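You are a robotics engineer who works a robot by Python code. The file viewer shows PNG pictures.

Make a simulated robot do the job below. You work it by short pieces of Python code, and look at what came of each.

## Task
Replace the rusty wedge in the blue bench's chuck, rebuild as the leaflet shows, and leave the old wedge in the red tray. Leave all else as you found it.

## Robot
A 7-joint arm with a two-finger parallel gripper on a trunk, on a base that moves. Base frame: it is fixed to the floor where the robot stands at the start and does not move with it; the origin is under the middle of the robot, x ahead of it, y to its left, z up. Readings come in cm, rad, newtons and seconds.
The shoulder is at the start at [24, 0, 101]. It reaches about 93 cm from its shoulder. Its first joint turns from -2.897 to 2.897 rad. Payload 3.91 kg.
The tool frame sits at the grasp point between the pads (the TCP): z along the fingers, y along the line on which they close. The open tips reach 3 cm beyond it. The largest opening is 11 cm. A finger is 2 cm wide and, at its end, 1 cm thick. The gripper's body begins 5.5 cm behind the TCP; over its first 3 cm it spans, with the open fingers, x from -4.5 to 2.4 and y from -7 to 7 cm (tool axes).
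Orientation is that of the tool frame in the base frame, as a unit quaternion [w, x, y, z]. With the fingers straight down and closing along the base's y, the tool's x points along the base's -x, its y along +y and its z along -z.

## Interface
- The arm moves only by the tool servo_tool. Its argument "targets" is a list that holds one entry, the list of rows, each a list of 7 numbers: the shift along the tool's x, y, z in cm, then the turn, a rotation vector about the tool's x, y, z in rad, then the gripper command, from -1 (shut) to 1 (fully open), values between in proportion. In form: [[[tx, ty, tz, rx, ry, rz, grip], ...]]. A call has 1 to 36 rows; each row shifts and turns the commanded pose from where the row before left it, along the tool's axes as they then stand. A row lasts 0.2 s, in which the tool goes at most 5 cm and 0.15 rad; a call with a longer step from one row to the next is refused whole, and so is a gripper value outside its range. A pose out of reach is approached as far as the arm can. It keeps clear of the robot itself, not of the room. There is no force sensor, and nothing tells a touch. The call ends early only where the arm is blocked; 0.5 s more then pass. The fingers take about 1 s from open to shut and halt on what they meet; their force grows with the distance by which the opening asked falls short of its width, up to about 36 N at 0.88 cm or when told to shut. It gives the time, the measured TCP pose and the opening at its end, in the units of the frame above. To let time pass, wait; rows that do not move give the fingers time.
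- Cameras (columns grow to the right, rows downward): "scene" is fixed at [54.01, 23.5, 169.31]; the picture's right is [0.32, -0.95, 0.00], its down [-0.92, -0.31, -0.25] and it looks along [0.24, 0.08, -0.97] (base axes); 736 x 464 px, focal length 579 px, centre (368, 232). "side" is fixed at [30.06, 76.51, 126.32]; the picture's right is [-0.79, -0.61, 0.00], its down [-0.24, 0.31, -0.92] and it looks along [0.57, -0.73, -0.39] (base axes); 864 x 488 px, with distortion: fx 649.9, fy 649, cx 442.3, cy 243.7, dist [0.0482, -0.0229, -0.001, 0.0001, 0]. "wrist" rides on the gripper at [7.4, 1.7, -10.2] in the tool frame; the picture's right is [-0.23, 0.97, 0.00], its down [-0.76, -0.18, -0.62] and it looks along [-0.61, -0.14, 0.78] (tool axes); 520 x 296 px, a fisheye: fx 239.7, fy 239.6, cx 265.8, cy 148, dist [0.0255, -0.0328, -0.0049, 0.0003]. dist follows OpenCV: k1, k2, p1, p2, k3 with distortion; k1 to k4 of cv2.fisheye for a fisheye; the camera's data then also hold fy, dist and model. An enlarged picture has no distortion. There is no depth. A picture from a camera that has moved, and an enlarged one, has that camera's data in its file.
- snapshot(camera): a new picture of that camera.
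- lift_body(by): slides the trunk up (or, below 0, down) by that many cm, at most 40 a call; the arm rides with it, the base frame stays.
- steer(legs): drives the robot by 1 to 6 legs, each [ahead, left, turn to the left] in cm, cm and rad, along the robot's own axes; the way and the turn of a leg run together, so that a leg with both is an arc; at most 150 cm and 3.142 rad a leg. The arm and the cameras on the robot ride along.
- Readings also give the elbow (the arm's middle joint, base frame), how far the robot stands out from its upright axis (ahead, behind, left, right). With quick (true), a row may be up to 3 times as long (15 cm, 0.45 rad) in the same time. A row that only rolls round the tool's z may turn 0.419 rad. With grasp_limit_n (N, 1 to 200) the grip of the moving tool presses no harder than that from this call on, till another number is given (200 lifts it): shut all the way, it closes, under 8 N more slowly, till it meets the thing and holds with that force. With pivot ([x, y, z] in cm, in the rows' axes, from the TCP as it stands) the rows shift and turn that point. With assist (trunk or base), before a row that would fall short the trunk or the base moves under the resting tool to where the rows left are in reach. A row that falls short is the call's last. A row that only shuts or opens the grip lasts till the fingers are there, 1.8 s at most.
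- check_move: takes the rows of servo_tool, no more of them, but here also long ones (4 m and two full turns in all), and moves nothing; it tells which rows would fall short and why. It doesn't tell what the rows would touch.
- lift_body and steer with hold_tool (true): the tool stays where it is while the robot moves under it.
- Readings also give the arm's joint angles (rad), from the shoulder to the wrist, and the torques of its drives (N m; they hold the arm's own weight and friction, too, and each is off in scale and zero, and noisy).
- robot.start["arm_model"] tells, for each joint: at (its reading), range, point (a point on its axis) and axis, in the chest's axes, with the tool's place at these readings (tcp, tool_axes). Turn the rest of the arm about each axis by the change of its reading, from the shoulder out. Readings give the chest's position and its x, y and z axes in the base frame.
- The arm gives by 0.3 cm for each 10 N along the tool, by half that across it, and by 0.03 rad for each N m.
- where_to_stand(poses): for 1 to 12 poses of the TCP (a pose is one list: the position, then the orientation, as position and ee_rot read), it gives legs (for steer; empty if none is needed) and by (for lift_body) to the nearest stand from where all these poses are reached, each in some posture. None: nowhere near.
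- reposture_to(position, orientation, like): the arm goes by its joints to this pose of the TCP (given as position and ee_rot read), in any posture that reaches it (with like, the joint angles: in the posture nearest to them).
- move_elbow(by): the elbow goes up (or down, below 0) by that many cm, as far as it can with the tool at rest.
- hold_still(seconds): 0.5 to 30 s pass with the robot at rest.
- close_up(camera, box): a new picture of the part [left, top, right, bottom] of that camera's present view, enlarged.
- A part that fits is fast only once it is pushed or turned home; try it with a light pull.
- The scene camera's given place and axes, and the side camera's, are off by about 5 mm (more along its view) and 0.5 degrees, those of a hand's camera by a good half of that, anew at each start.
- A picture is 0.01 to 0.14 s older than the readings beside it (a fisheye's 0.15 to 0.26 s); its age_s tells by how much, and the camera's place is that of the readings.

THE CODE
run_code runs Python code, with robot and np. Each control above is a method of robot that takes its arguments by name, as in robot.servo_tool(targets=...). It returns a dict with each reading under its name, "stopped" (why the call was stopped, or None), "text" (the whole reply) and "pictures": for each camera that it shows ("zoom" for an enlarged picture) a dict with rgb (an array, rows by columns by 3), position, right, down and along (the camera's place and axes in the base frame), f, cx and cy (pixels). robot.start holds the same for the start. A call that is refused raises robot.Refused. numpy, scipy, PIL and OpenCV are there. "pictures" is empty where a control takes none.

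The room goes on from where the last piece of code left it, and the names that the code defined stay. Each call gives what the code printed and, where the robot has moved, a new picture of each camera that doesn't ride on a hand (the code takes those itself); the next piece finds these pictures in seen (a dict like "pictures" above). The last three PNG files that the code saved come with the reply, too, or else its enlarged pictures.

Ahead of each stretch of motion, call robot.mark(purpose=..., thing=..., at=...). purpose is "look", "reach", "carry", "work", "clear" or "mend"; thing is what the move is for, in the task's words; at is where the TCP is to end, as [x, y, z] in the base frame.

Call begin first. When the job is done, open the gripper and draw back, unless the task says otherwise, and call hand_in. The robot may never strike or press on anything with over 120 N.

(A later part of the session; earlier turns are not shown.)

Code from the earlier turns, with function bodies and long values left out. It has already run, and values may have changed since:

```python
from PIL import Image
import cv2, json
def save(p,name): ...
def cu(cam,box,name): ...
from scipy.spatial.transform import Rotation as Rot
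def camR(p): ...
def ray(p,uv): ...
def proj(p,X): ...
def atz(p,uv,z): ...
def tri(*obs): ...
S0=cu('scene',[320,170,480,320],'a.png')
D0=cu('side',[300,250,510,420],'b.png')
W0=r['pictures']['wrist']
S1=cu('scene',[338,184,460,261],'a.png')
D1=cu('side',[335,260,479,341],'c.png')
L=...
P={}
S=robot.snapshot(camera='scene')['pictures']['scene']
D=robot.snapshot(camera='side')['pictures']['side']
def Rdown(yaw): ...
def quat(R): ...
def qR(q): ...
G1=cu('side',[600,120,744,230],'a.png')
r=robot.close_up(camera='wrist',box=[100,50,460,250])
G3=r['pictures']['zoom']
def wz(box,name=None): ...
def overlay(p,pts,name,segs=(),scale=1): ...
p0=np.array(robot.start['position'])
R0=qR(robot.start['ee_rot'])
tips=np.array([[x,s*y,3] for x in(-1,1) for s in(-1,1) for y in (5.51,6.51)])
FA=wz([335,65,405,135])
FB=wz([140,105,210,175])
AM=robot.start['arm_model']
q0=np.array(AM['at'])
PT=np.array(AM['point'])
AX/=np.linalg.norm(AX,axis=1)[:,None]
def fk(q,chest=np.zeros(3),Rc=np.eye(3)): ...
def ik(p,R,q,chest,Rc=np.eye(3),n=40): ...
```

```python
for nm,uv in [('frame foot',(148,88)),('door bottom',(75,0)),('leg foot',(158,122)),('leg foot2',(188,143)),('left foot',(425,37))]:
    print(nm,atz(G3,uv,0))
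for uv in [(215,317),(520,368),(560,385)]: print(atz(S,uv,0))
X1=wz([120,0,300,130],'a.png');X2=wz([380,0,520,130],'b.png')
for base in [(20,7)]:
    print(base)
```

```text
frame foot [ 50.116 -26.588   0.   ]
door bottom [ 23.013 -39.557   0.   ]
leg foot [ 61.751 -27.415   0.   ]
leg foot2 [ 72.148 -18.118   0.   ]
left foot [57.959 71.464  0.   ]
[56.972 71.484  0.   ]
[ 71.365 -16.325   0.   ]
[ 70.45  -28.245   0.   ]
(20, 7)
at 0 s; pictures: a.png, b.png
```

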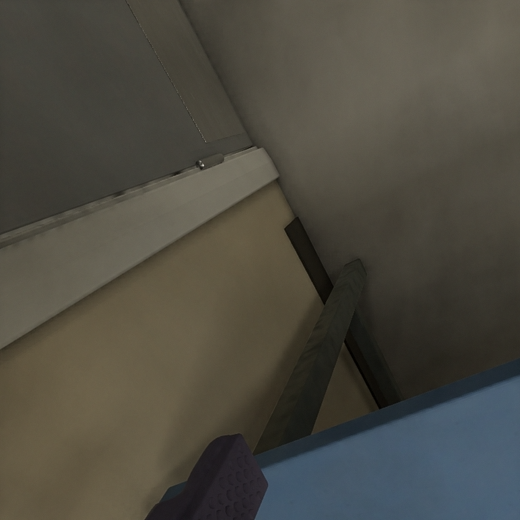

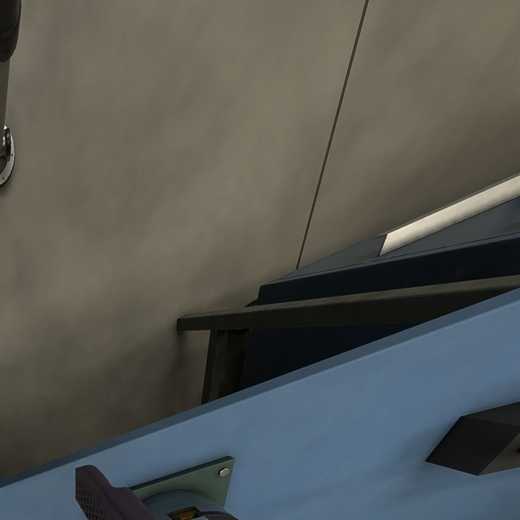

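```python
for uv in [(262,148),(278,180),(180,0),(297,218),(360,262)]: print(atz(X1,uv,0))
robot.mark(purpose='reach',thing='top jaw of the chuck',at=[74.3,11.2,103.6])
r=robot.steer(legs=[[19.5,8.5,0]])
print(r['text'])
LAST=r
W1=robot.snapshot(camera='wrist')['pictures']['wrist']; save(W1,'a.png')
print(W1['position'],(np.array(W1['position'])-r['position'])@qR(r['ee_rot']))
```

```text
[ 49.264 -27.992  -0.   ]
[ 54.574 -27.196   0.   ]
[ 28.245 -32.337  -0.   ]
[ 61.349 -26.179   0.   ]
[ 71.809 -16.724   0.   ]
time: 1.9
position: [74.24, 11.28, 103.7]
ee_rot: [0.0, -0.001, 1.0, -0.001]
gripper_width: 11.02
joint angles: [-1.274, 1.838, 0.977, 2.211, 0.983, 1.848, 2.037]
joint torques: [-0.68, 11.75, -7.52, -4.05, 0.02, -0.1, 0.02]
elbow: [56.43, 40.48, 112.51]
trunk travel left (down, up): [-52.5, 15.7]
robot x, y, heading: [19.46, 8.71, -0.0]
stands out: [59.6, 34.0, 38.5, 34.0]
chest position: [33.57, 8.4, 100.97]
chest axes: [[1.0, 0.0018, -0.0003], [-0.0018, 1.0, 0.0], [0.0003, 0.0, 1.0]]
[ 66.84  13.03 113.99] [  7.397   1.744 -10.293]
at 2 s; pictures: scene, side, a.png
```

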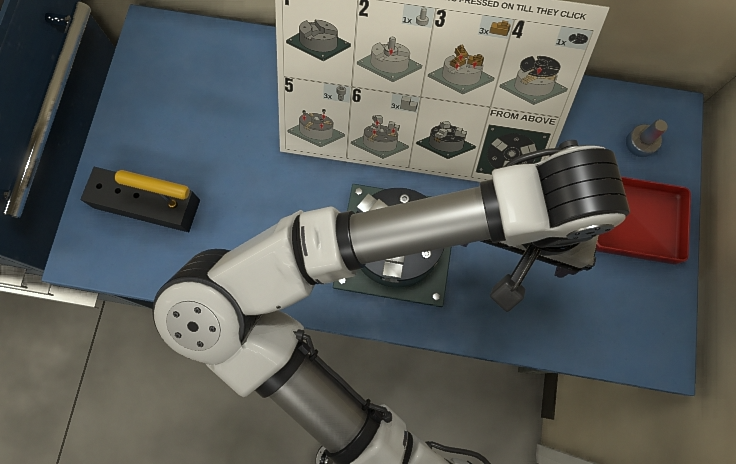

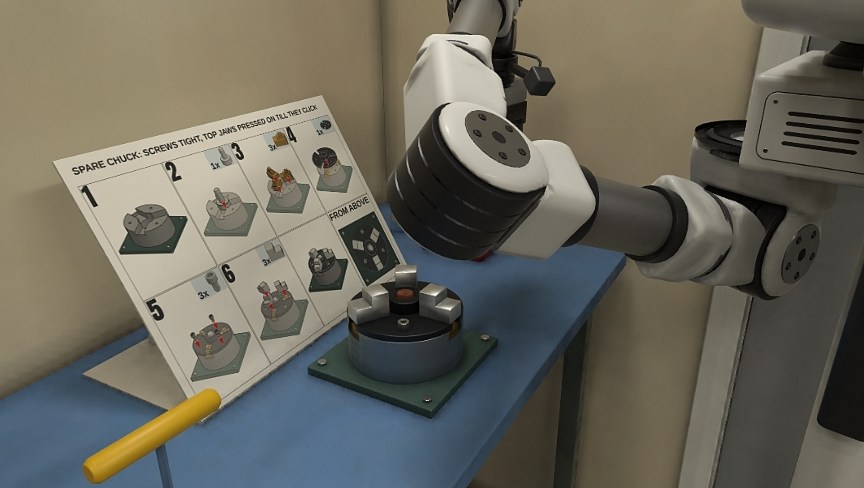

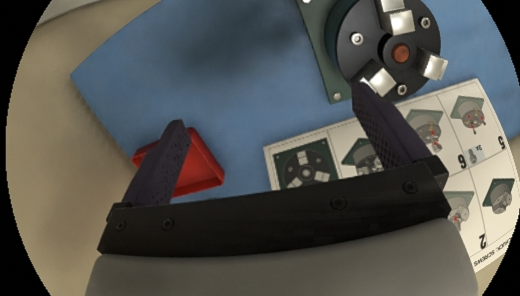

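```python
TH=np.radians(8.9)
C=np.array([74.85,25.95,0.])
# fit jaw model
def pol(r,a,z,t=0,c=None):
    c=C if c is None else c
    a=np.radians(a)+TH
    return np.array([c[0]+r*np.cos(a)-t*np.sin(a),c[1]+r*np.sin(a)+t*np.cos(a),z])
def uvw(u,v,z): return pol(u,0,z,v)
def loc(X):
    d=np.array(X)-C; return np.array([d[0]*np.cos(TH)+d[1]*np.sin(TH),-d[0]*np.sin(TH)+d[1]*np.cos(TH),X[2]])
for k,X in P.items():
    a={'A':180,'B':60,'C':-60}.get(k[0],120);d=X-C;aa=np.radians(a)+TH
    print(k,round(d[0]*np.cos(aa)+d[1]*np.sin(aa),2),round(-d[0]*np.sin(aa)+d[1]*np.cos(aa),2),round(X[2],2))
SCR=[atz(S1,uv,90.555) for uv in [(401,89),(170,357),(533,418)]]
print([loc(s) for s in SCR])
def circ(c,r,n=48): return np.array([[c[0]+r*np.cos(t),c[1]+r*np.sin(t),c[2]] for t in np.linspace(0,2*np.pi,n+1)])
def jawsegs(a):
    return [np.array([pol(r,a,z,t) for r,t in [(r0,-1.25),(r0,1.25),(r1,1.25),(r1,-1.25),(r0,-1.25)]]) for r0,r1,z in [(2.68,4.78,92.89),(4.78,6.66,91.6)]]
def chucksegs(): return jawsegs(180)+jawsegs(60)+jawsegs(-60)+[circ(s,0.6) for s in SCR]+[circ(pol(0,0,91.25),2.1),circ(pol(0,0,89.85),6.6)]
Wa=wz([335,0,455,110],'a.png'); overlay(Wa,[],'b.png',chucksegs(),2)
overlay(S1,[],'c.png',chucksegs())
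```

```text
A_in_l 2.68 -1.26 92.87
A_in_r 2.68 1.25 92.87
A_out_l 4.77 -1.21 92.83
A_out_r 4.77 1.28 92.83
A_low_l 6.63 -1.21 91.57
A_low_r 6.65 1.22 91.59
A_bot_l 6.67 -1.26 89.85
B_in_far 2.71 -1.27 92.88
B_in_near 2.69 1.24 92.88
B_out_near 4.77 1.28 92.91
B_out_far 4.82 -1.24 92.89
B_low_near 6.65 1.24 91.61
B_low_far 6.68 -1.25 91.62
B_bot 2.7 1.21 89.86
C_in_b 2.65 1.22 92.94
C_in_f 2.65 -1.25 92.89
C_out_b 4.81 1.23 92.89
C_out_f 4.77 -1.27 92.9
wedge -0.01 -0.01 91.57
hub 0.01 0.0 91.25
screwL 4.94 -0.01 90.56
[array([ 4.768, -0.051, 90.555]), array([-2.58 ,  4.227, 90.555]), array([-2.586, -4.281, 90.555])]
at 2 s; pictures: a.png, b.png, c.png
```

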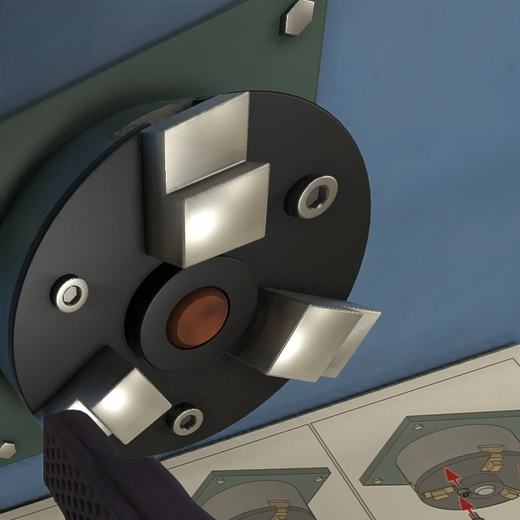

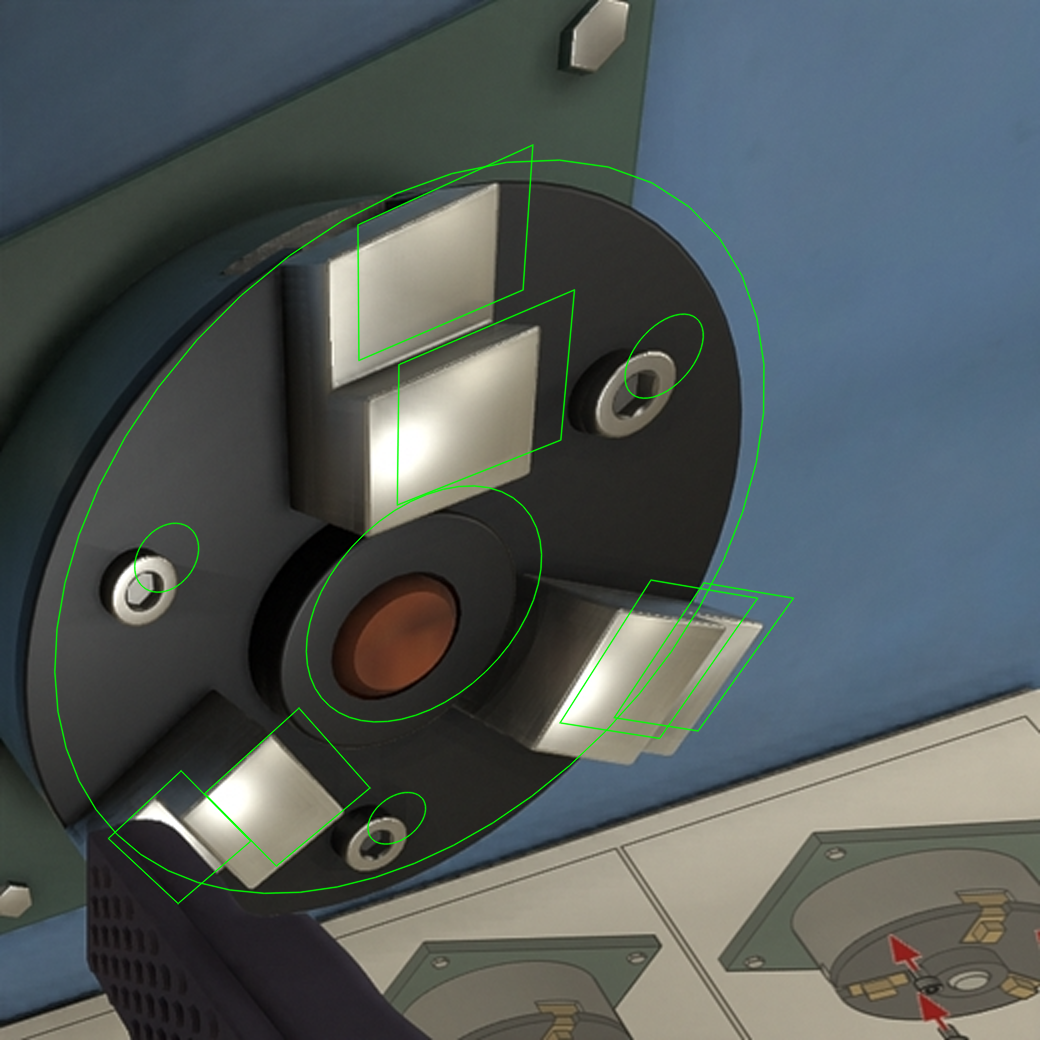

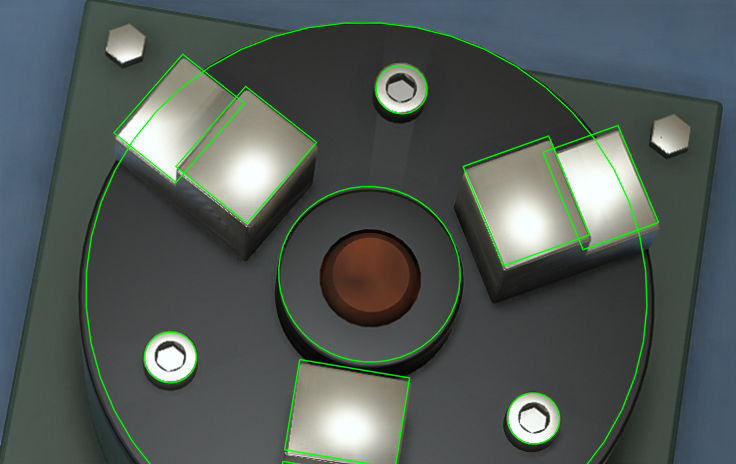

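```python
from scipy.optimize import least_squares
# nominal mount of the wrist camera in the tool frame
MT=np.array([7.42,1.73,-10.25]); MR=np.diag([-1.,1,-1]).T@camR(W0)
MR=(np.diag([-1.,1,-1]).T@camR(W0)+np.diag([-1.,1,-1]).T@camR(W1))/2
print(qR(robot.start['ee_rot']).T@camR(W0)); print(qR(r['ee_rot']).T@camR(W1))
names=['cx','cy','th','zc','rin','rmid','rout','hw','htop','hlow','rs','hs','hwg','bo','hb']
m0=dict(cx=74.85,cy=25.95,th=8.9,zc=89.85,rin=2.68,rmid=4.78,rout=6.66,hw=1.25,htop=3.03,hlow=1.75,rs=4.9,hs=0.7,hwg=1.72,bo=7.08,hb=-5.95)
def LM(m,k):
    def pl(r,a,z,t=0):
        a=np.radians(a+m['th']);return np.array([m['cx']+r*np.cos(a)-t*np.sin(a),m['cy']+r*np.sin(a)+t*np.cos(a),m['zc']+z])
    if k=='wedge':return pl(0,0,m['hwg'])
    if k[0]=='s':return pl(m['rs'],{'sB':0,'sL':120,'sR':240}[k],m['hs'])
    if k[0]=='b':return pl(m['bo']*(1 if k[1]=='B' else -1),0,m['hb'],m['bo']*(1 if k[2]=='L' else -1))
    a={'A':180,'B':60,'C':-60}[k[0]];t=m['hw']*(1 if k[-1]=='+' else -1)
    r,z={'in':(m['rin'],m['htop']),'out':(m['rmid'],m['htop']),'low':(m['rout'],m['hlow']),'bi':(m['rin'],0),'bo':(m['rout'],0)}[k[1:-1]]
    return pl(r,a,z,t)
ren={'A_in_l':'Ain-','A_in_r':'Ain+','A_out_l':'Aout-','A_out_r':'Aout+','A_low_l':'Alow-','A_low_r':'Alow+','A_bot_l':'Abo-','B_in_far':'Bin-','B_in_near':'Bin+','B_out_near':'Bout+','B_out_far':'Bout-','B_low_near':'Blow+','B_low_far':'Blow-','B_bot':'Bbi+','C_in_b':'Cin+','C_in_f':'Cin-','C_out_b':'Cout+','C_out_f':'Cout-','wedge':'wedge','screwL':'sL'}
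OBS=[] # cam, view id, picture, landmark, uv
for k,p,a,b in L:
    if k in ren: OBS+= [('scene',None,p,ren[k],a),('side',None,D1,ren[k],b)]
OBS+=[('scene',None,S1,'sB',(401,89)),('scene',None,S1,'sR',(533,418))]
for k,a,b in [('bFL',(189,341),(495,424)),('bBL',(240,66),(195,318)),('bFR',(480,391),(661,249))]: OBS+=[('scene',None,S0,k,a),('side',None,D0,k,b)]
OBS+=[('scene',None,S0,'bBR',(520,112))]
def addw(vid,p,d,sc=2):
    for k,uv in d.items(): OBS.append(('wrist',vid,p,k,((uv[0]+.5)/sc-.5,(uv[1]+.5)/sc-.5)))
addw('v1',Wa,{'Ain-':(529,472),'Ain+':(369,535),'Aout-':(539,326),'Aout+':(370,398),'Alow-':(498,184),'Alow+':(330,263),'Bin+':(621,611),'Bin-':(537,748),'Bout+':(725,628),'Bout-':(634,764),'Blow+':(762,624),'Cin-':(271,737),'Cin+':(343,811),'Cout+':(252,888),'sL':(635,394),'sR':(144,593),'sB':(380,843),'wedge':(402,634),'bFL':(600,33)})
FREE={}
def corr(p,d):
    q=dict(p);R=camR(p);q['position']=np.array(p['position'])+R@d[:3];R=R@Rot.from_rotvec(d[3:]).as_matrix()
    q['right'],q['down'],q['along']=R.T;return q
def corrw(p,d):
    q=dict(p);R=Rot.from_rotvec(d[3:]).as_matrix()@camR(p);q['position']=np.array(p['position'])+d[:3]
    q['right'],q['down'],q['along']=R.T;return q
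# finger tip inner corners in wrist camera: (picture, sx, sy, half opening, uv)
FOBS=[(FA,1,1,5.51,(112,185)),(FA,-1,1,5.51,(112,350)),(FB,1,-1,5.51,(323,124)),(FB,-1,-1,5.51,(401,270))]
def wristtool(p):
    q=dict(p);q['position']=MT;q['right'],q['down'],q['along']=MR.T;return q
CAL={}
def solve(verbose=True,sp=0.06,sr=0.0015):
    vids=sorted({o[1] for o in OBS if o[1]});fk_=sorted(FREE)
    def unpack(x):
        m=dict(zip(names,x[:15]));c={'scene':x[15:21],'side':x[21:27],'wrist':x[27:33]};fg=x[33:36]
        v={k:x[36+6*i:42+6*i] for i,k in enumerate(vids)};o=36+6*len(vids)
        fr={k:x[o+3*i:o+3*i+3] for i,k in enumerate(fk_)}
        return m,c,fg,v,fr
    def res(x,det=False):
        m,c,fg,v,fr=unpack(x);out=[];cache={};info=[]
        for cam,vid,p,k,uv in OBS:
            if id(p) not in cache:
                q=corr(p,c[cam])
                if vid:q=corrw(q,v[vid])
                cache[id(p)]=(np.array(q['position']),np.array([q['right'],q['down'],q['along']]))
            o,Rt=cache[id(p)];Y=Rt@((fr[k] if k in fr else LM(m,k))-o)
            e=np.array([Y[0]/Y[2]*p['f']+p['cx']-uv[0],Y[1]/Y[2]*p['f']+p['cy']-uv[1]])
            sig=np.hypot(1.0,0.02*p['f']/Y[2]);out+=list(e/sig);info.append((cam,vid,k,e*Y[2]/p['f']))
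        for p,sx,sy,h,uv in FOBS:
            e=proj(corr(wristtool(p),c['wrist']),[sx*fg[0],sy*(h+fg[1]),fg[2]])[0]-uv;out+=list(e/3);info.append(('finger',sx,sy,e*15/p['f']))
        out+=list((fg-[1,0.05,3])/[0.06,0.08,0.05])
        out+=list(c['scene']/[.4,.4,.7,.007,.007,.007])+list(c['side']/[.4,.4,.7,.007,.007,.007])+list(c['wrist']/[.22,.22,.35,.004,.004,.004])
        for k in vids: out+=list(v[k]/[sp,sp,sp,sr,sr,sr])
        return info if det else np.array(out)
    x0=np.r_[[m0[n] for n in names],np.zeros(18),[1,0,3],np.zeros(6*len(vids)),np.array([FREE[k] for k in fk_]).ravel()]
    s=least_squares(res,x0,loss='soft_l1',f_scale=2.5,x_scale='jac')
    m,c,fg,v,fr=unpack(s.x);cov=np.linalg.inv(s.jac.T@s.jac);sd=np.sqrt(np.diag(cov))
    CAL.update(m=m,c=c,fg=fg,v=v,fr=fr)
    if verbose:
        print({k:round(float(a),3) for k,a in m.items()},'sd',sd[:4]);print(c,fg,sd[27:33]);print(v);print(fr)
        for i in res(s.x,True):
            if np.abs(i[3]).max()>0.06:print(i)
solve()
```

```text
[[-0.226 -0.761 -0.608]
 [ 0.974 -0.177 -0.14 ]
 [-0.001 -0.624  0.782]]
[[-0.228 -0.763 -0.605]
 [ 0.974 -0.179 -0.141]
 [-0.001 -0.622  0.783]]
{'cx': 75.302, 'cy': 25.574, 'th': 8.857, 'zc': 89.705, 'rin': 2.714, 'rmid': 4.828, 'rout': 6.7, 'hw': 1.249, 'htop': 3.025, 'hlow': 1.741, 'rs': 4.955, 'hs': 0.683, 'hwg': 1.692, 'bo': 7.157, 'hb': -5.987} sd [0.137 0.113 0.154 0.271]
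{'scene': array([ 0.057, -0.012, -0.447,  0.004,  0.005, -0.   ]), 'side': array([ 0.121, -0.158,  0.277, -0.001, -0.002, -0.003]), 'wrist': array([ 0.022, -0.127,  0.045, -0.003, -0.002,  0.001])} [0.968 0.051 2.999] [0.051 0.056 0.172 0.003 0.003 0.002]
{'v1': array([ 0.   ,  0.006, -0.006, -0.   , -0.   , -0.   ])}
{}
('scene', None, 'Bout+', array([-0.003, -0.061]))
('wrist', 'v1', 'Bin-', array([-0.067, -0.009]))
('wrist', 'v1', 'sB', array([-0.064,  0.023]))
('wrist', 'v1', 'wedge', array([0.036, 0.142]))
at 2 s; pictures: none, as the robot has not moved
```

```python
def upd():
    global C,TH,ZC
    m=CAL['m'];C=np.array([m['cx'],m['cy'],0.]);TH=np.radians(m['th']);ZC=m['zc']
upd()
MR=camR({'right':MR[:,0],'down':MR[:,1],'along':MR[:,2]})
ST=dict(p=np.array([74.26,11.28,103.7]),yaw=0.0,w=11.0)
LOG=[]
def g_of(w): return float(np.clip(w/5.5-1,-1,1))
def rows_from(poses):
    rows=[];p=ST['p'];y=ST['yaw']
    for pp,yy,ww in poses:
        d=Rdown(np.radians(y)).T@(np.array(pp)-p)
        rows.append([float(d[0]),float(d[1]),float(d[2]),0.,0.,float(-np.radians(yy-y)),g_of(ww)]);p=np.array(pp);y=yy
    return rows
def yaw_of(R): return np.degrees(np.arctan2(-R[0,1]-R[1,0],R[1,1]-R[0,0]))
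def send(poses,quiet=False,**kw):
    global LAST
    for i in range(0,len(poses),36):
        ch=poses[i:i+36]
        r=robot.servo_tool(targets=[rows_from(ch)],**kw);LAST=r
        ST.update(p=np.array(ch[-1][0],float),yaw=ch[-1][1],w=ch[-1][2])
        R=qR(r['ee_rot']);e=np.array(r['position'])-ST['p'];er=Rot.from_matrix(R@Rdown(np.radians(ST['yaw'])).T).as_rotvec()
        LOG.append((r['time'],ST['p'].copy(),ST['yaw'],e,er,r['gripper_width'],r['joint angles'],r['joint torques']))
        if not quiet: print('t',r['time'],'cmd',ST['p'],round(ST['yaw'],1),'err',e,er,'w',r['gripper_width'],'j7',r['joint angles'][6],'tq',r['joint torques'])
        if r['stopped']: print('STOPPED',r['stopped'],r['text']); raise RuntimeError('stopped')
    return r
def path(wps,rad=2.0,acc=1.6):
    """wps: (pos,yaw,width,speed cm/row). Rounded corners, eased speed."""
    Pn=[np.r_[ST['p'],ST['yaw'],ST['w']]];V=[]
    for p,y,w,v in wps:
        Pn.append(np.r_[p,Pn[-1][3] if y is None else y,Pn[-1][4] if w is None else w]);V.append(v)
    pts=[Pn[0]];vs=[V[0]]
    def line(a,b,v):
        for t in np.linspace(0,1,40)[1:]: pts.append(a+(b-a)*t);vs.append(v)
    for i in range(1,len(Pn)):
        a,b=Pn[i-1],Pn[i]
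        if i<len(Pn)-1:
            c=Pn[i+1];l1=np.linalg.norm((b-a)[:3]);l2=np.linalg.norm((c-b)[:3]);rr=min(rad,l1*0.45,l2*0.45)
            if rr>0.05:
                s=b+(a-b)*rr/l1;e=b+(c-b)*rr/l2;line(pts[-1],s,V[i-1])
                for t in np.linspace(0,1,20)[1:]: pts.append((1-t)**2*s+2*t*(1-t)*b+t*t*e);vs.append(min(max(V[i-1],V[i]),2.5) if True else 0)
                continue
        line(pts[-1],b,V[i-1])
    pts=np.array(pts);vs=np.minimum(np.array(vs),4.7)
    dl=np.linalg.norm(np.diff(pts[:,:3],axis=0),axis=1);da=np.abs(np.diff(pts[:,3]))
    ds=np.maximum(np.maximum(dl,da/8.3*4.7),1e-9)
    vm=np.r_[0.15,np.minimum(vs[1:]*ds/np.maximum(dl,1e-9),4.7)];vm[-1]=0.15
    for i in range(1,len(vm)): vm[i]=min(vm[i],np.sqrt(vm[i-1]**2+2*acc*ds[i-1]))
    for i in range(len(vm)-2,-1,-1): vm[i]=min(vm[i],np.sqrt(vm[i+1]**2+2*acc*ds[i]))
    T=np.r_[0,np.cumsum(ds/((vm[1:]+vm[:-1])/2))];n=max(1,int(np.ceil(T[-1])))
    out=[]
    for t in np.linspace(0,T[-1],n+1)[1:]:
        x=np.array([np.interp(t,T,pts[:,k]) for k in range(5)]);out.append((x[:3],float(x[3]),float(x[4])))
    return out
def go(wps,rad=2.0,**kw): return send(path(wps,rad),**kw)
def grip(w,**kw): return send([(ST['p'],ST['yaw'],w)],**kw)
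def mark(purpose,thing,at): robot.mark(purpose=purpose,thing=thing,at=[round(float(a),2) for a in at])
def cw(p,vid=None):
    q=corr(p,CAL['c']['wrist'])
    return corrw(q,CAL['v'][vid]) if vid in CAL['v'] else q
def cs(p): return corr(p,CAL['c']['scene'])
def cd(p): return corr(p,CAL['c']['side'])
def wsnap(name=None):
    p=robot.snapshot(camera='wrist')['pictures']['wrist']
    if name: save(p,name)
    return p
def wlook(X,half,name=None):
    w=wsnap();uv=proj(cw(w),X)[0]
    return wz([int(max(0,uv[0]-half)),int(max(0,uv[1]-half)),int(min(520,uv[0]+half)),int(min(296,uv[1]+half))],name)
def camtcp(p):
    R=camR(p)@MR.T; return np.array(p['position'])-R@MT,R
def chucksegs():
    m=CAL['m'];s=[]
    for j in 'ABC':
        s.append(np.array([LM(m,j+k) for k in('in-','in+','out+','out-','in-')]));s.append(np.array([LM(m,j+k) for k in('low-','low+')]))
    return s+[circ(LM(m,k),0.6) for k in('sB','sL','sR')]+[circ(pol(0,0,ZC+1.45),2.15),circ(pol(0,0,ZC),6.75)]
tgt=pol(4.7,180,ZC+3.5)
mark('reach','front top jaw',tgt)
go([(pol(4.7,180,ZC+8.5),np.degrees(TH),5.5,4.5)])
Wb=wlook(pol(1.5,180,ZC+1),75)
print(camtcp(Wb)[0]-ST['p'],Rot.from_matrix(camtcp(Wb)[1]@Rdown(np.radians(ST['yaw'])).T).as_rotvec())
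overlay(cw(Wb),[],'a.png',chucksegs(),2)
print(LAST['text'])
```

```text
t 3.7 cmd [70.658 24.851 98.205] 8.9 err [-0.008  0.089 -0.205] [-0.006 -0.002  0.004] w 5.46 j7 2.349 tq [-0.58, 12.42, -8.02, -3.24, -0.04, -0.02, -0.02]
[ 0.116  0.218 -0.065] [-0.003 -0.002  0.003]
time: 3.7
position: [70.65, 24.94, 98.0]
ee_rot: [0.001, -0.079, 0.997, -0.003]
gripper_width: 5.46
joint angles: [-1.745, 1.784, 1.105, 2.283, 1.093, 1.763, 2.349]
joint torques: [-0.58, 12.42, -8.02, -3.24, -0.04, -0.02, -0.02]
elbow: [40.81, 43.47, 110.12]
joints allow a turn about the tool's z of: [0.698, -0.698]
trunk travel left (down, up): [-52.5, 15.7]
robot x, y, heading: [19.92, 8.71, -0.002]
stands out: [56.1, 34.0, 42.4, 34.0]
chest position: [33.66, 8.62, 100.78]
chest axes: [[1.0, 0.0017, 0.0], [-0.0017, 1.0, 0.0], [0.0, 0.0, 1.0]]
at 4 s; pictures: scene, side, a.png
```

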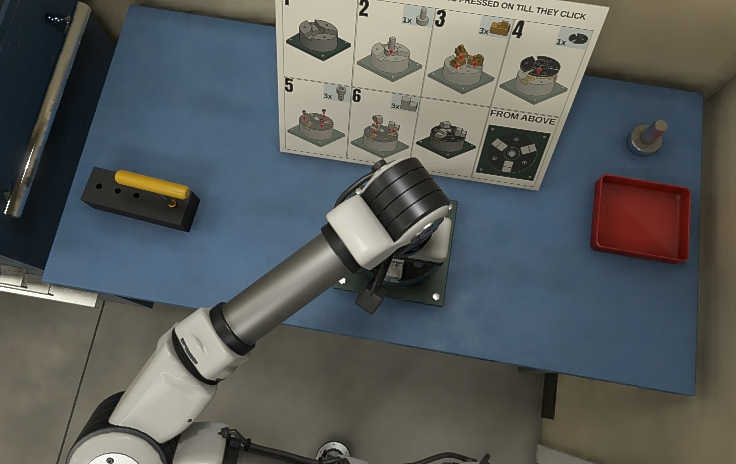

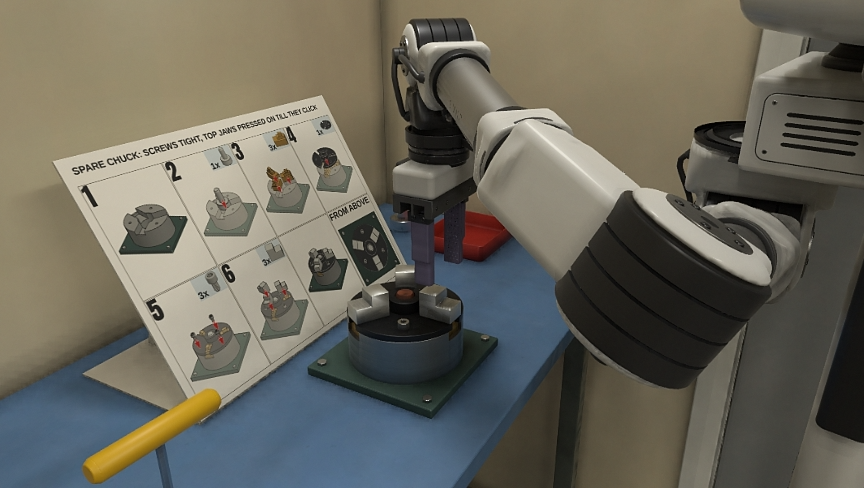

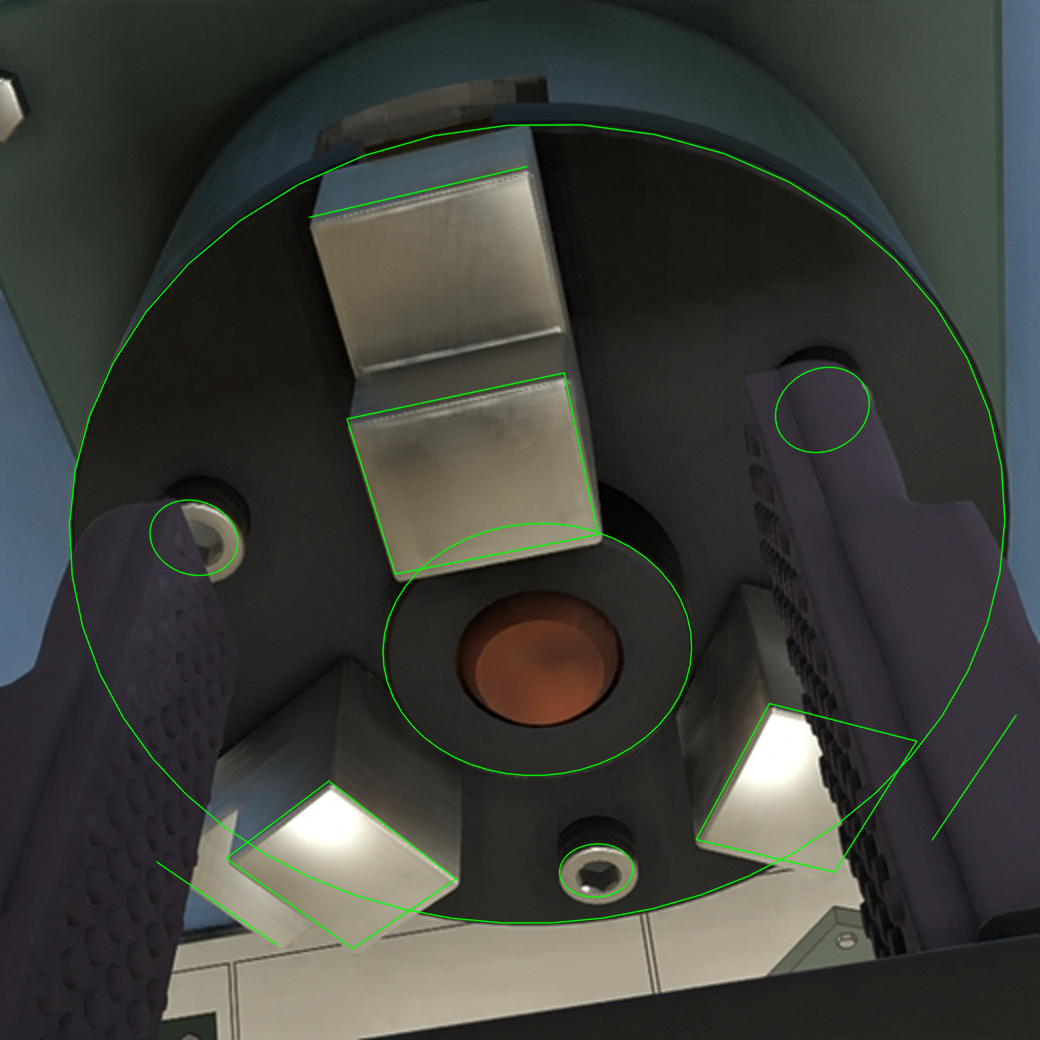

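```python
addw('v2',Wb,{'Ain-':(601,541),'Ain+':(396,580),'Aout-':(567,378),'Aout+':(349,423),'Alow-':(531,171),'Alow+':(311,222),'Bin+':(772,708),'Bin-':(698,843),'Cin-':(331,785),'Cin+':(459,884),'Cout-':(229,861),'sB':(598,875),'wedge':(542,670)})
FOBS+=[(Wb,1,1,2.75,(372.3,187.7)),(Wb,1,-1,2.75,(88.8,250.7)),(Wb,-1,-1,2.75,(118.3,327))]
solve();upd()
G=cu('side',[350,225,494,330],'a.png')
pc,Rc=camtcp(Wb)
tips=np.array([[x,s*y,3] for x in(-1,1) for s in(-1,1) for y in (2.8,3.75)])
overlay(cd(G),pc+tips@Rc.T,'a.png',chucksegs())
```

```text
{'cx': 75.295, 'cy': 25.591, 'th': 8.841, 'zc': 89.783, 'rin': 2.71, 'rmid': 4.825, 'rout': 6.697, 'hw': 1.25, 'htop': 3.023, 'hlow': 1.739, 'rs': 4.953, 'hs': 0.684, 'hwg': 1.683, 'bo': 7.153, 'hb': -5.984} sd [0.109 0.059 0.139 0.19 ]
{'scene': array([ 0.04 , -0.028, -0.475,  0.004,  0.005,  0.   ]), 'side': array([ 0.101, -0.21 ,  0.277, -0.001, -0.002, -0.003]), 'wrist': array([ 0.026, -0.124, -0.006, -0.003, -0.002,  0.001])} [0.969 0.072 3.001] [0.045 0.052 0.14  0.002 0.003 0.002]
{'v1': array([ 0.014,  0.018,  0.01 ,  0.   , -0.001, -0.   ]), 'v2': array([-0.015, -0.013, -0.017, -0.   ,  0.   , -0.   ])}
{}
('scene', None, 'Bout+', array([-0.003, -0.06 ]))
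('wrist', 'v1', 'Bin-', array([-0.069, -0.007]))
('wrist', 'v1', 'sB', array([-0.062,  0.024]))
('wrist', 'v1', 'wedge', array([0.032, 0.141]))
at 4 s; pictures: a.png
```

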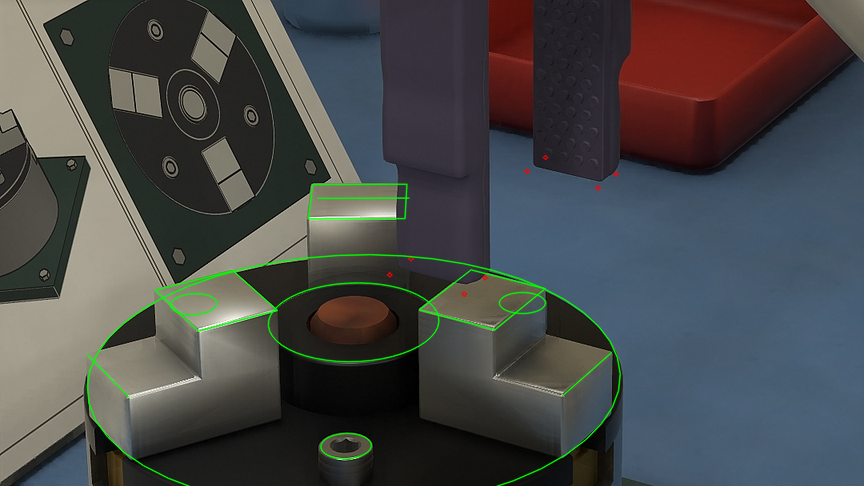

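```python
VIEWS={}
def newview(vid,p,r=None,cmd=True):
    r=r or LAST;pc,Rc=camtcp(p)
    VIEWS[vid]=dict(pc=pc,Rc=Rc,pr=np.array(r['position']),Rr=qR(r['ee_rot']),cmd=ST['p'].copy() if cmd else None,yaw=ST['yaw'],q=np.array(r['joint angles']))
newview('v0',W0,robot.start,False);newview('v1',W1,dict(position=[74.24,11.28,103.7],ee_rot=[0,-0.001,1,-0.001],**{'joint angles':q0}),False);newview('v2',Wb)
TOBS=[('side','v0',G1,-1,-1,5.51,(427,307)),('side','v0',G1,1,-1,5.51,(495,319)),('side','v2',G,-1,-1,2.75,(534,165)),('side','v2',G,1,-1,2.75,(604,181))]
def toolcam(p,pt,Rt,c):
    q=dict(p);q['position']=pt+Rt@MT;q['right'],q['down'],q['along']=(Rt@MR).T;q=corr(q,c);return q
def solve(verbose=True,thr=0.06):
    vids=sorted(VIEWS);fk_=sorted(FREE)
    def unpack(x):
        m=dict(zip(names,x[:15]));c={'scene':x[15:21],'side':x[21:27],'wrist':x[27:33]};fg=x[33:36];b=x[36:39]
        v={k:(VIEWS[k]['pr']+x[39+6*i:42+6*i],Rot.from_rotvec(x[42+6*i:45+6*i]).as_matrix()@VIEWS[k]['Rr']) for i,k in enumerate(vids)};o=39+6*len(vids)
        fr={k:x[o+3*i:o+3*i+3] for i,k in enumerate(fk_)}
        return m,c,fg,b,v,fr
    def res(x,det=False):
        m,c,fg,b,v,fr=unpack(x);out=[];cache={};info=[];lm={}
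        def ob(cam,vid,p,X,uv,k):
            key=(id(p),vid if cam=='wrist' else 0)
            if key not in cache:
                q=corr(p,c[cam]) if cam!='wrist' else toolcam(p,*(v[vid] if vid else (np.zeros(3),np.eye(3))),c['wrist'])
                cache[key]=(np.array(q['position']),np.array([q['right'],q['down'],q['along']]))
            o,Rt=cache[key];Y=Rt@(X-o)
            e=np.array([Y[0]/Y[2]*p['f']+p['cx']-uv[0],Y[1]/Y[2]*p['f']+p['cy']-uv[1]])
            out.extend(e/np.hypot(1.0,0.02*p['f']/Y[2]));info.append((cam,vid,k,e*Y[2]/p['f']))
        for cam,vid,p,k,uv in OBS:
            if k not in lm: lm[k]=fr[k] if k in fr else LM(m,k)
            ob(cam,vid,p,lm[k],uv,k)
        for p,sx,sy,h,uv in FOBS: ob('wrist',None,p,np.array([sx*fg[0],sy*(h+fg[1]),fg[2]]),uv,'finger')
        for cam,vid,p,sx,sy,h,uv in TOBS: ob(cam,vid,p,v[vid][0]+v[vid][1]@np.array([sx*fg[0],sy*(h+fg[1]),fg[2]]),uv,'tip')
        out+=list((fg-[1,0.05,3])/[0.06,0.08,0.03])+list(b/0.2)
        out+=list(c['scene']/[.4,.4,.7,.007,.007,.007])+list(c['side']/[.4,.4,.7,.007,.007,.007])+list(c['wrist']/[.22,.22,.35,.004,.004,.004])
        for k in vids:
            V=VIEWS[k];pt,Rt=v[k]
            out+=list((pt-V['pr'])/0.09)+list((pt-V['pc'])/0.09)+list(Rot.from_matrix(Rt@V['Rr'].T).as_rotvec()/0.002)+list(Rot.from_matrix(Rt@V['Rc'].T).as_rotvec()/0.002)
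            if V['cmd'] is not None: out+=list((pt-V['cmd']-b)/0.07)
        return info if det else np.array(out)
    x0=np.r_[[CAL['m'][n] for n in names],CAL['c']['scene'],CAL['c']['side'],CAL['c']['wrist'],CAL['fg'],np.zeros(3),np.zeros(6*len(vids)),np.array([FREE[k] for k in fk_]).ravel()]
    s=least_squares(res,x0,loss='soft_l1',f_scale=2.5,x_scale='jac',max_nfev=30)
    m,c,fg,b,v,fr=unpack(s.x);cov=np.linalg.inv(s.jac.T@s.jac);sd=np.sqrt(np.diag(cov))
    CAL.update(m=m,c=c,fg=fg,v=v,fr=fr,b=b);upd()
    if verbose:
        print({k:round(float(a),3) for k,a in m.items()},'sd',sd[:4]);print(c,fg,sd[27:33],'bias',b);print(fr)
        for k in vids:
            if VIEWS[k]['cmd'] is not None: print(k,'true-cmd',v[k][0]-VIEWS[k]['cmd'],Rot.from_matrix(v[k][1]@Rdown(np.radians(VIEWS[k]['yaw'])).T).as_rotvec())
        for i in res(s.x,True):
            if np.abs(i[3]).max()>thr:print(i)
def cw(p,vid=None):
    if vid is not None: return toolcam(p,*CAL['v'][vid],CAL['c']['wrist'])
    pc,Rc=camtcp(p);pt=(pc+np.array(LAST['position']))/2
    if np.linalg.norm(pt-ST['p']-CAL['b'])<0.3: pt=(pt+ST['p']+CAL['b'])/2
    Rt=Rot.from_matrix([Rc,qR(LAST['ee_rot'])]).mean().as_matrix()
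    return toolcam(p,pt,Rt,CAL['c']['wrist'])
solve()
print(pol(4.7,180,ZC)-CAL['v']['v2'][0])
```

```text
{'cx': 75.401, 'cy': 25.58, 'th': 8.922, 'zc': 89.491, 'rin': 2.732, 'rmid': 4.862, 'rout': 6.748, 'hw': 1.26, 'htop': 3.042, 'hlow': 1.747, 'rs': 4.99, 'hs': 0.689, 'hwg': 1.693, 'bo': 7.203, 'hb': -6.029} sd [0.06  0.056 0.12  0.079]
{'scene': array([ 0.067, -0.028, -0.784,  0.005,  0.005, -0.001]), 'side': array([ 0.088, -0.01 , -0.073, -0.001, -0.002, -0.005]), 'wrist': array([ 0.014, -0.134,  0.098, -0.003, -0.001,  0.001])} [0.964 0.044 2.999] [0.041 0.042 0.068 0.002 0.002 0.002] bias [ 0.023  0.166 -0.095]
{}
v2 true-cmd [ 0.026  0.185 -0.106] [-0.004 -0.002  0.003]
('scene', None, 'Bout+', array([-0.005, -0.061]))
('wrist', 'v1', 'Bin-', array([-0.071, -0.004]))
('wrist', 'v1', 'sB', array([-0.064,  0.026]))
('wrist', 'v1', 'wedge', array([0.03 , 0.143]))
[ 0.074 -0.185 -8.607]
at 4 s; pictures: none, as the robot has not moved
```

```python
def rebias(b):
    b=np.array(b,float);ST['p']=ST['p']+b
    for V in VIEWS.values():
        if V['cmd'] is not None: V['cmd']=V['cmd']+b
    CAL['b']=CAL['b']-b
rebias(CAL['b'])
GP={}
GP['A']=(pol(4.7,180,ZC+3.5),8.8)
mark('reach','front top jaw',GP['A'][0])
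go([(GP['A'][0],GP['A'][1],4.2,2.5)])
grip(0)
Wc=wlook(pol(4,180,ZC+1.5),60);overlay(cw(Wc),[],'a.png',chucksegs(),2)
G=cu('side',[350,245,494,345],'b.png')
```

```text
t 5.4 cmd [70.757 24.851 92.991] 8.8 err [ 0.043 -0.121 -0.051] [-0.006 -0.002  0.005] w 4.2 j7 2.328 tq [-0.94, 12.0, -8.1, -2.61, -0.02, -0.04, 0.04]
t 5.9 cmd [70.757 24.851 92.991] 8.8 err [ 0.213 -0.161 -0.001] [-0.004 -0.002  0.005] w 2.57 j7 2.328 tq [0.04, 12.29, -8.01, -2.05, -0.3, -0.45, 0.03]
at 6 s; pictures: scene, side, a.png, b.png
```

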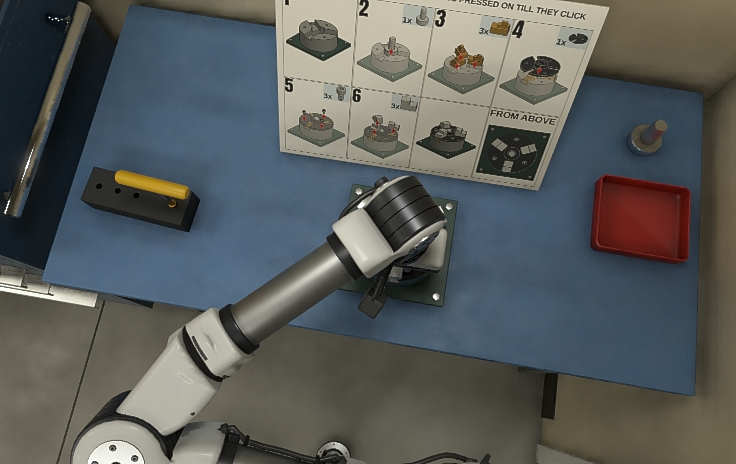

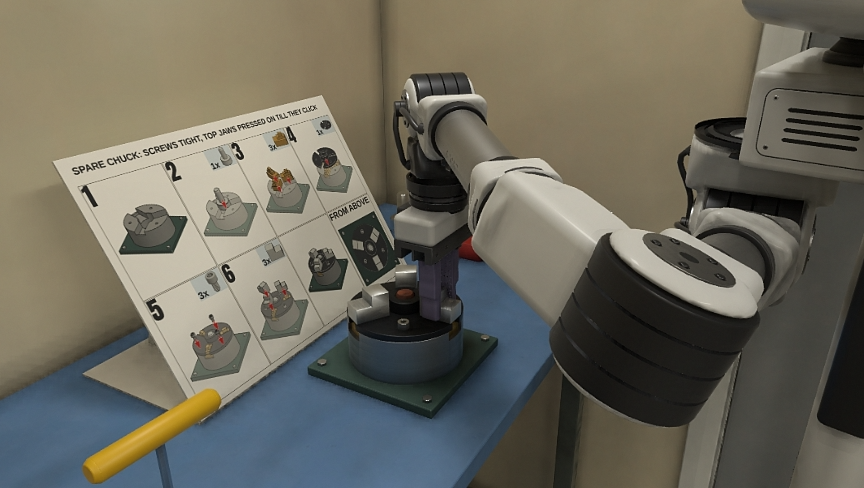

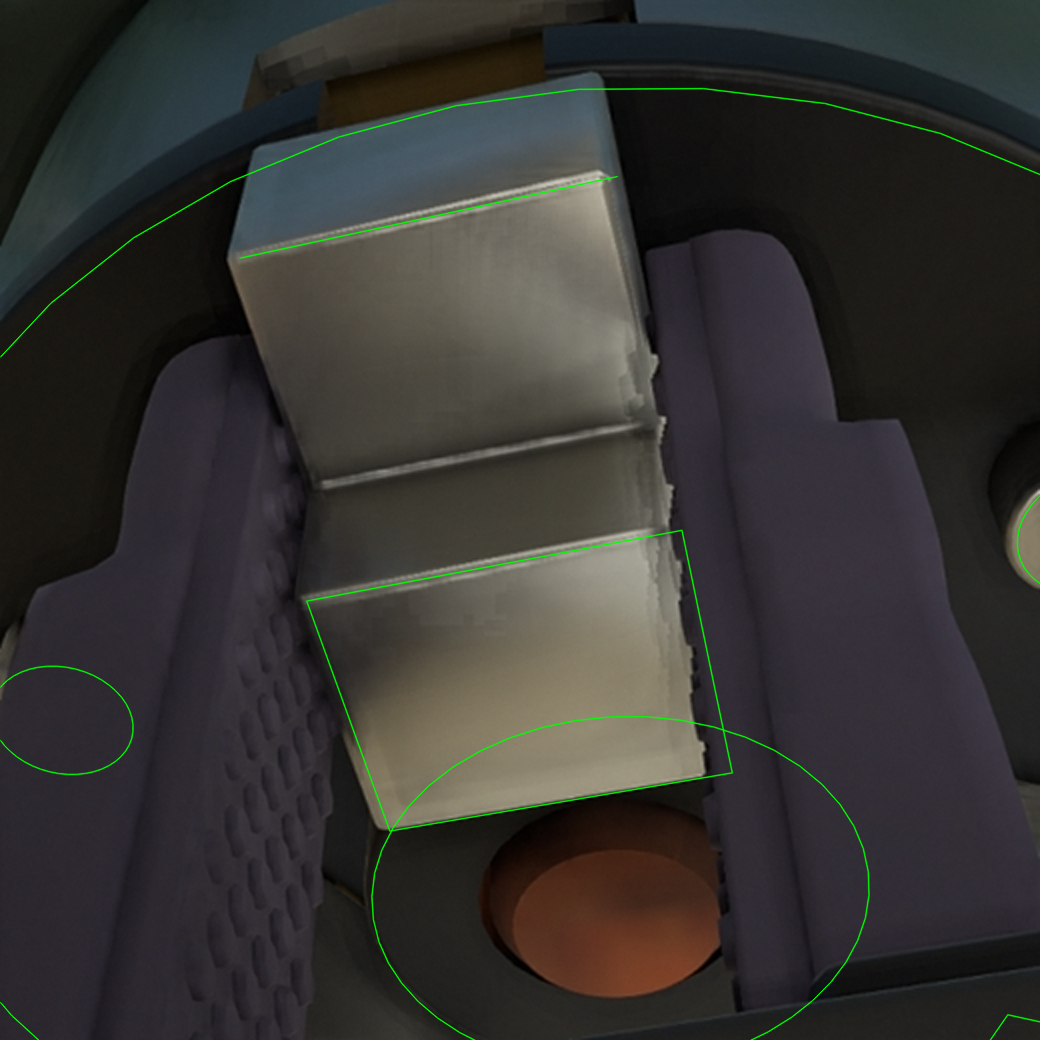

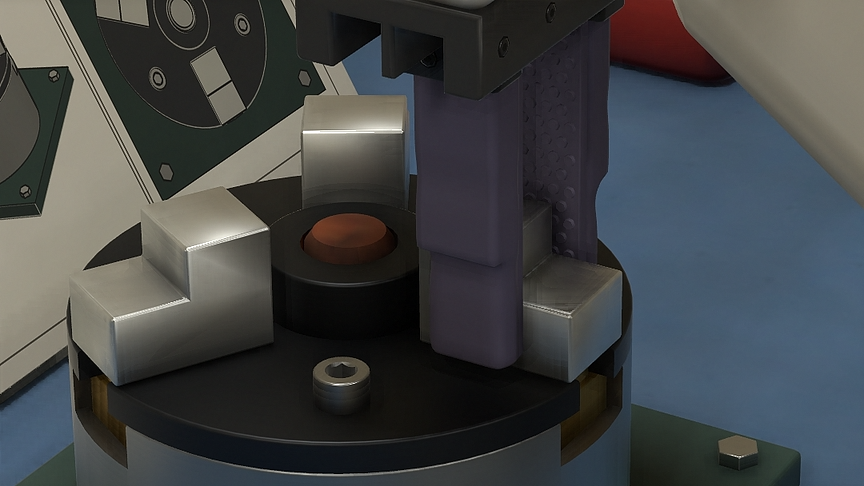

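```python
def force(r,tq0):
    q=np.array(r['joint angles']);pp,RR,pts,axs=fk(q)
    J=np.vstack([np.cross(axs,pp-pts).T/100,axs.T])
    w=1/np.array([.5,.5,.5,.4,.05,.05,.05])
    F=np.linalg.lstsq((J.T[:,[0,1,2,5]])*w[:,None],(np.array(r['joint torques'])-tq0)*w,rcond=None)[0]
    return F
def zat(p,uv,xy):
    o,d=ray(p,uv);t=((np.array(xy[:2])-o[:2])@d[:2])/(d[:2]@d[:2]);return o[2]+t*d[2]
Xc,_=tri((cs(S0),(221,43)),(cd(D0),(153,336)));print(Xc,zat(cd(D0),(155,357),Xc))
Xc,_=tri((cs(S0),(160,362)),(cd(D0),(509,462)));print(Xc,zat(cd(D0),(508,482),Xc))
print(tri((cs(S),(695,394)),(cd(D),(627,252))))
mark('work','front top jaw',ST['p']+[0,0,4])
go([(ST['p']+[0,0,1.5],None,None,0.5),(ST['p']+[0,0,4.0],None,None,1.5)])
Wd=wlook(pol(4,180,ZC+2.5),70);overlay(cw(Wd),[],'a.png',chucksegs(),2)
G=cu('side',[350,245,494,345],'b.png')
```

```text
[82.429 35.2   82.9  ] 81.87134963758233
[65.754 32.592 82.958] 82.02999973728862
(array([ 68.068, -23.164,  81.649]), [0.049, 0.049])
t 7.4 cmd [70.757 24.851 96.991] 8.8 err [ 0.223 -0.221  0.139] [-0.002 -0.     0.003] w 2.56 j7 2.33 tq [-1.02, 11.66, -8.19, -3.63, -0.03, 0.02, 0.07]
at 7 s; pictures: scene, side, a.png, b.png
```

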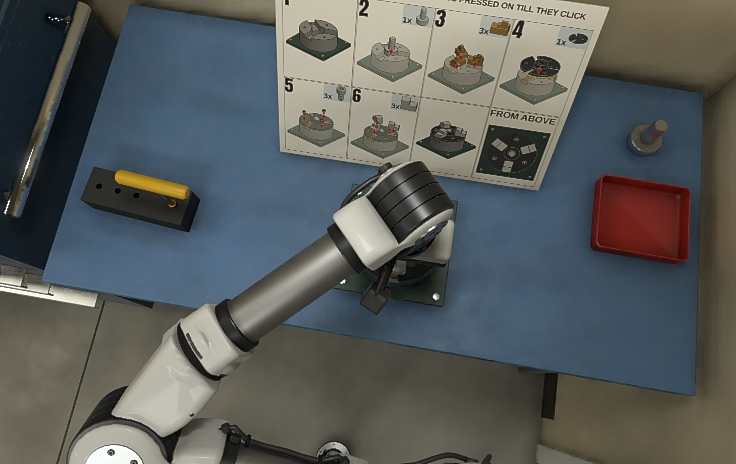

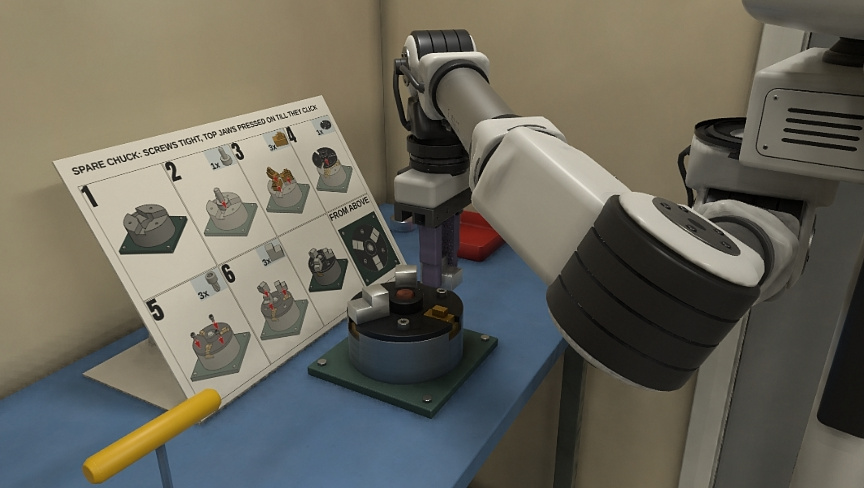

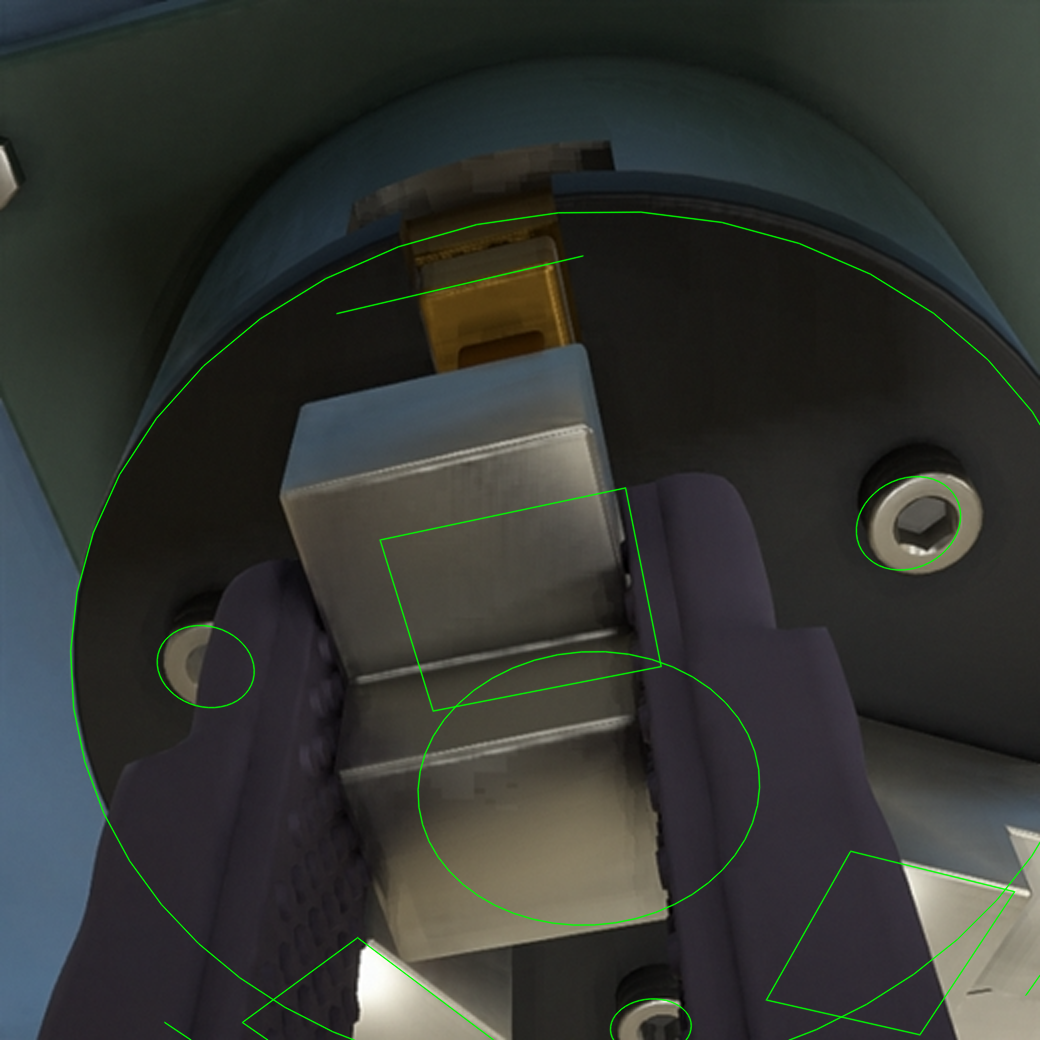

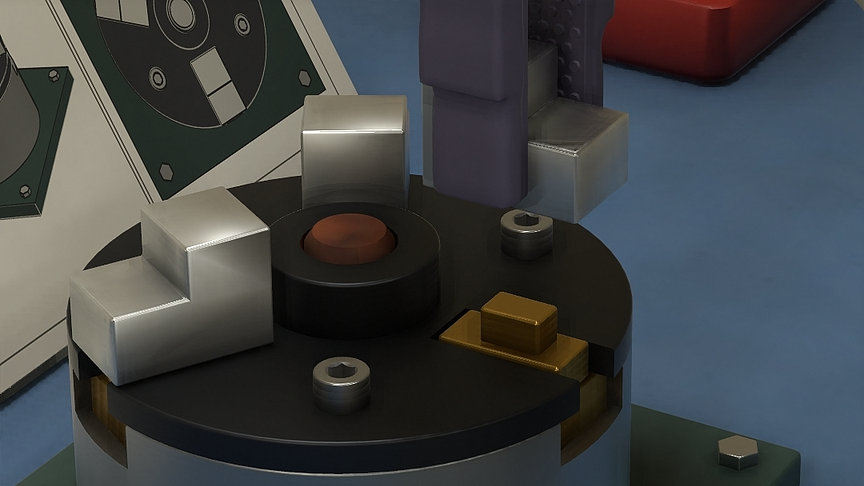

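```python
print(Wd['age_s'],Wd['position'])
Wd=wlook(pol(4,180,ZC+2.5),70);overlay(cw(Wd),[],'a.png',chucksegs(),2);print(Wd['age_s'],Wd['position'])
def fkrel(q): return fk(np.array(q),np.array([33.6,8.5,100.9]))[0]
for l in LOG: print(l[1],l[3],fkrel(l[6])-l[1])
```

```text
0.243 [ 63.27  25.28 107.3 ]
0.243 [ 63.27  25.28 107.3 ]
[70.658 24.851 98.205] [-0.008  0.089 -0.205] [ 0.028  0.14  -0.073]
[70.757 24.851 92.991] [ 0.043 -0.121 -0.051] [ 0.117 -0.133 -0.326]
[70.757 24.851 92.991] [ 0.213 -0.161 -0.001] [ 0.108 -0.068 -0.315]
[70.757 24.851 96.991] [ 0.223 -0.221  0.139] [ 0.17  -0.265 -0.265]
at 7 s; pictures: a.png
```

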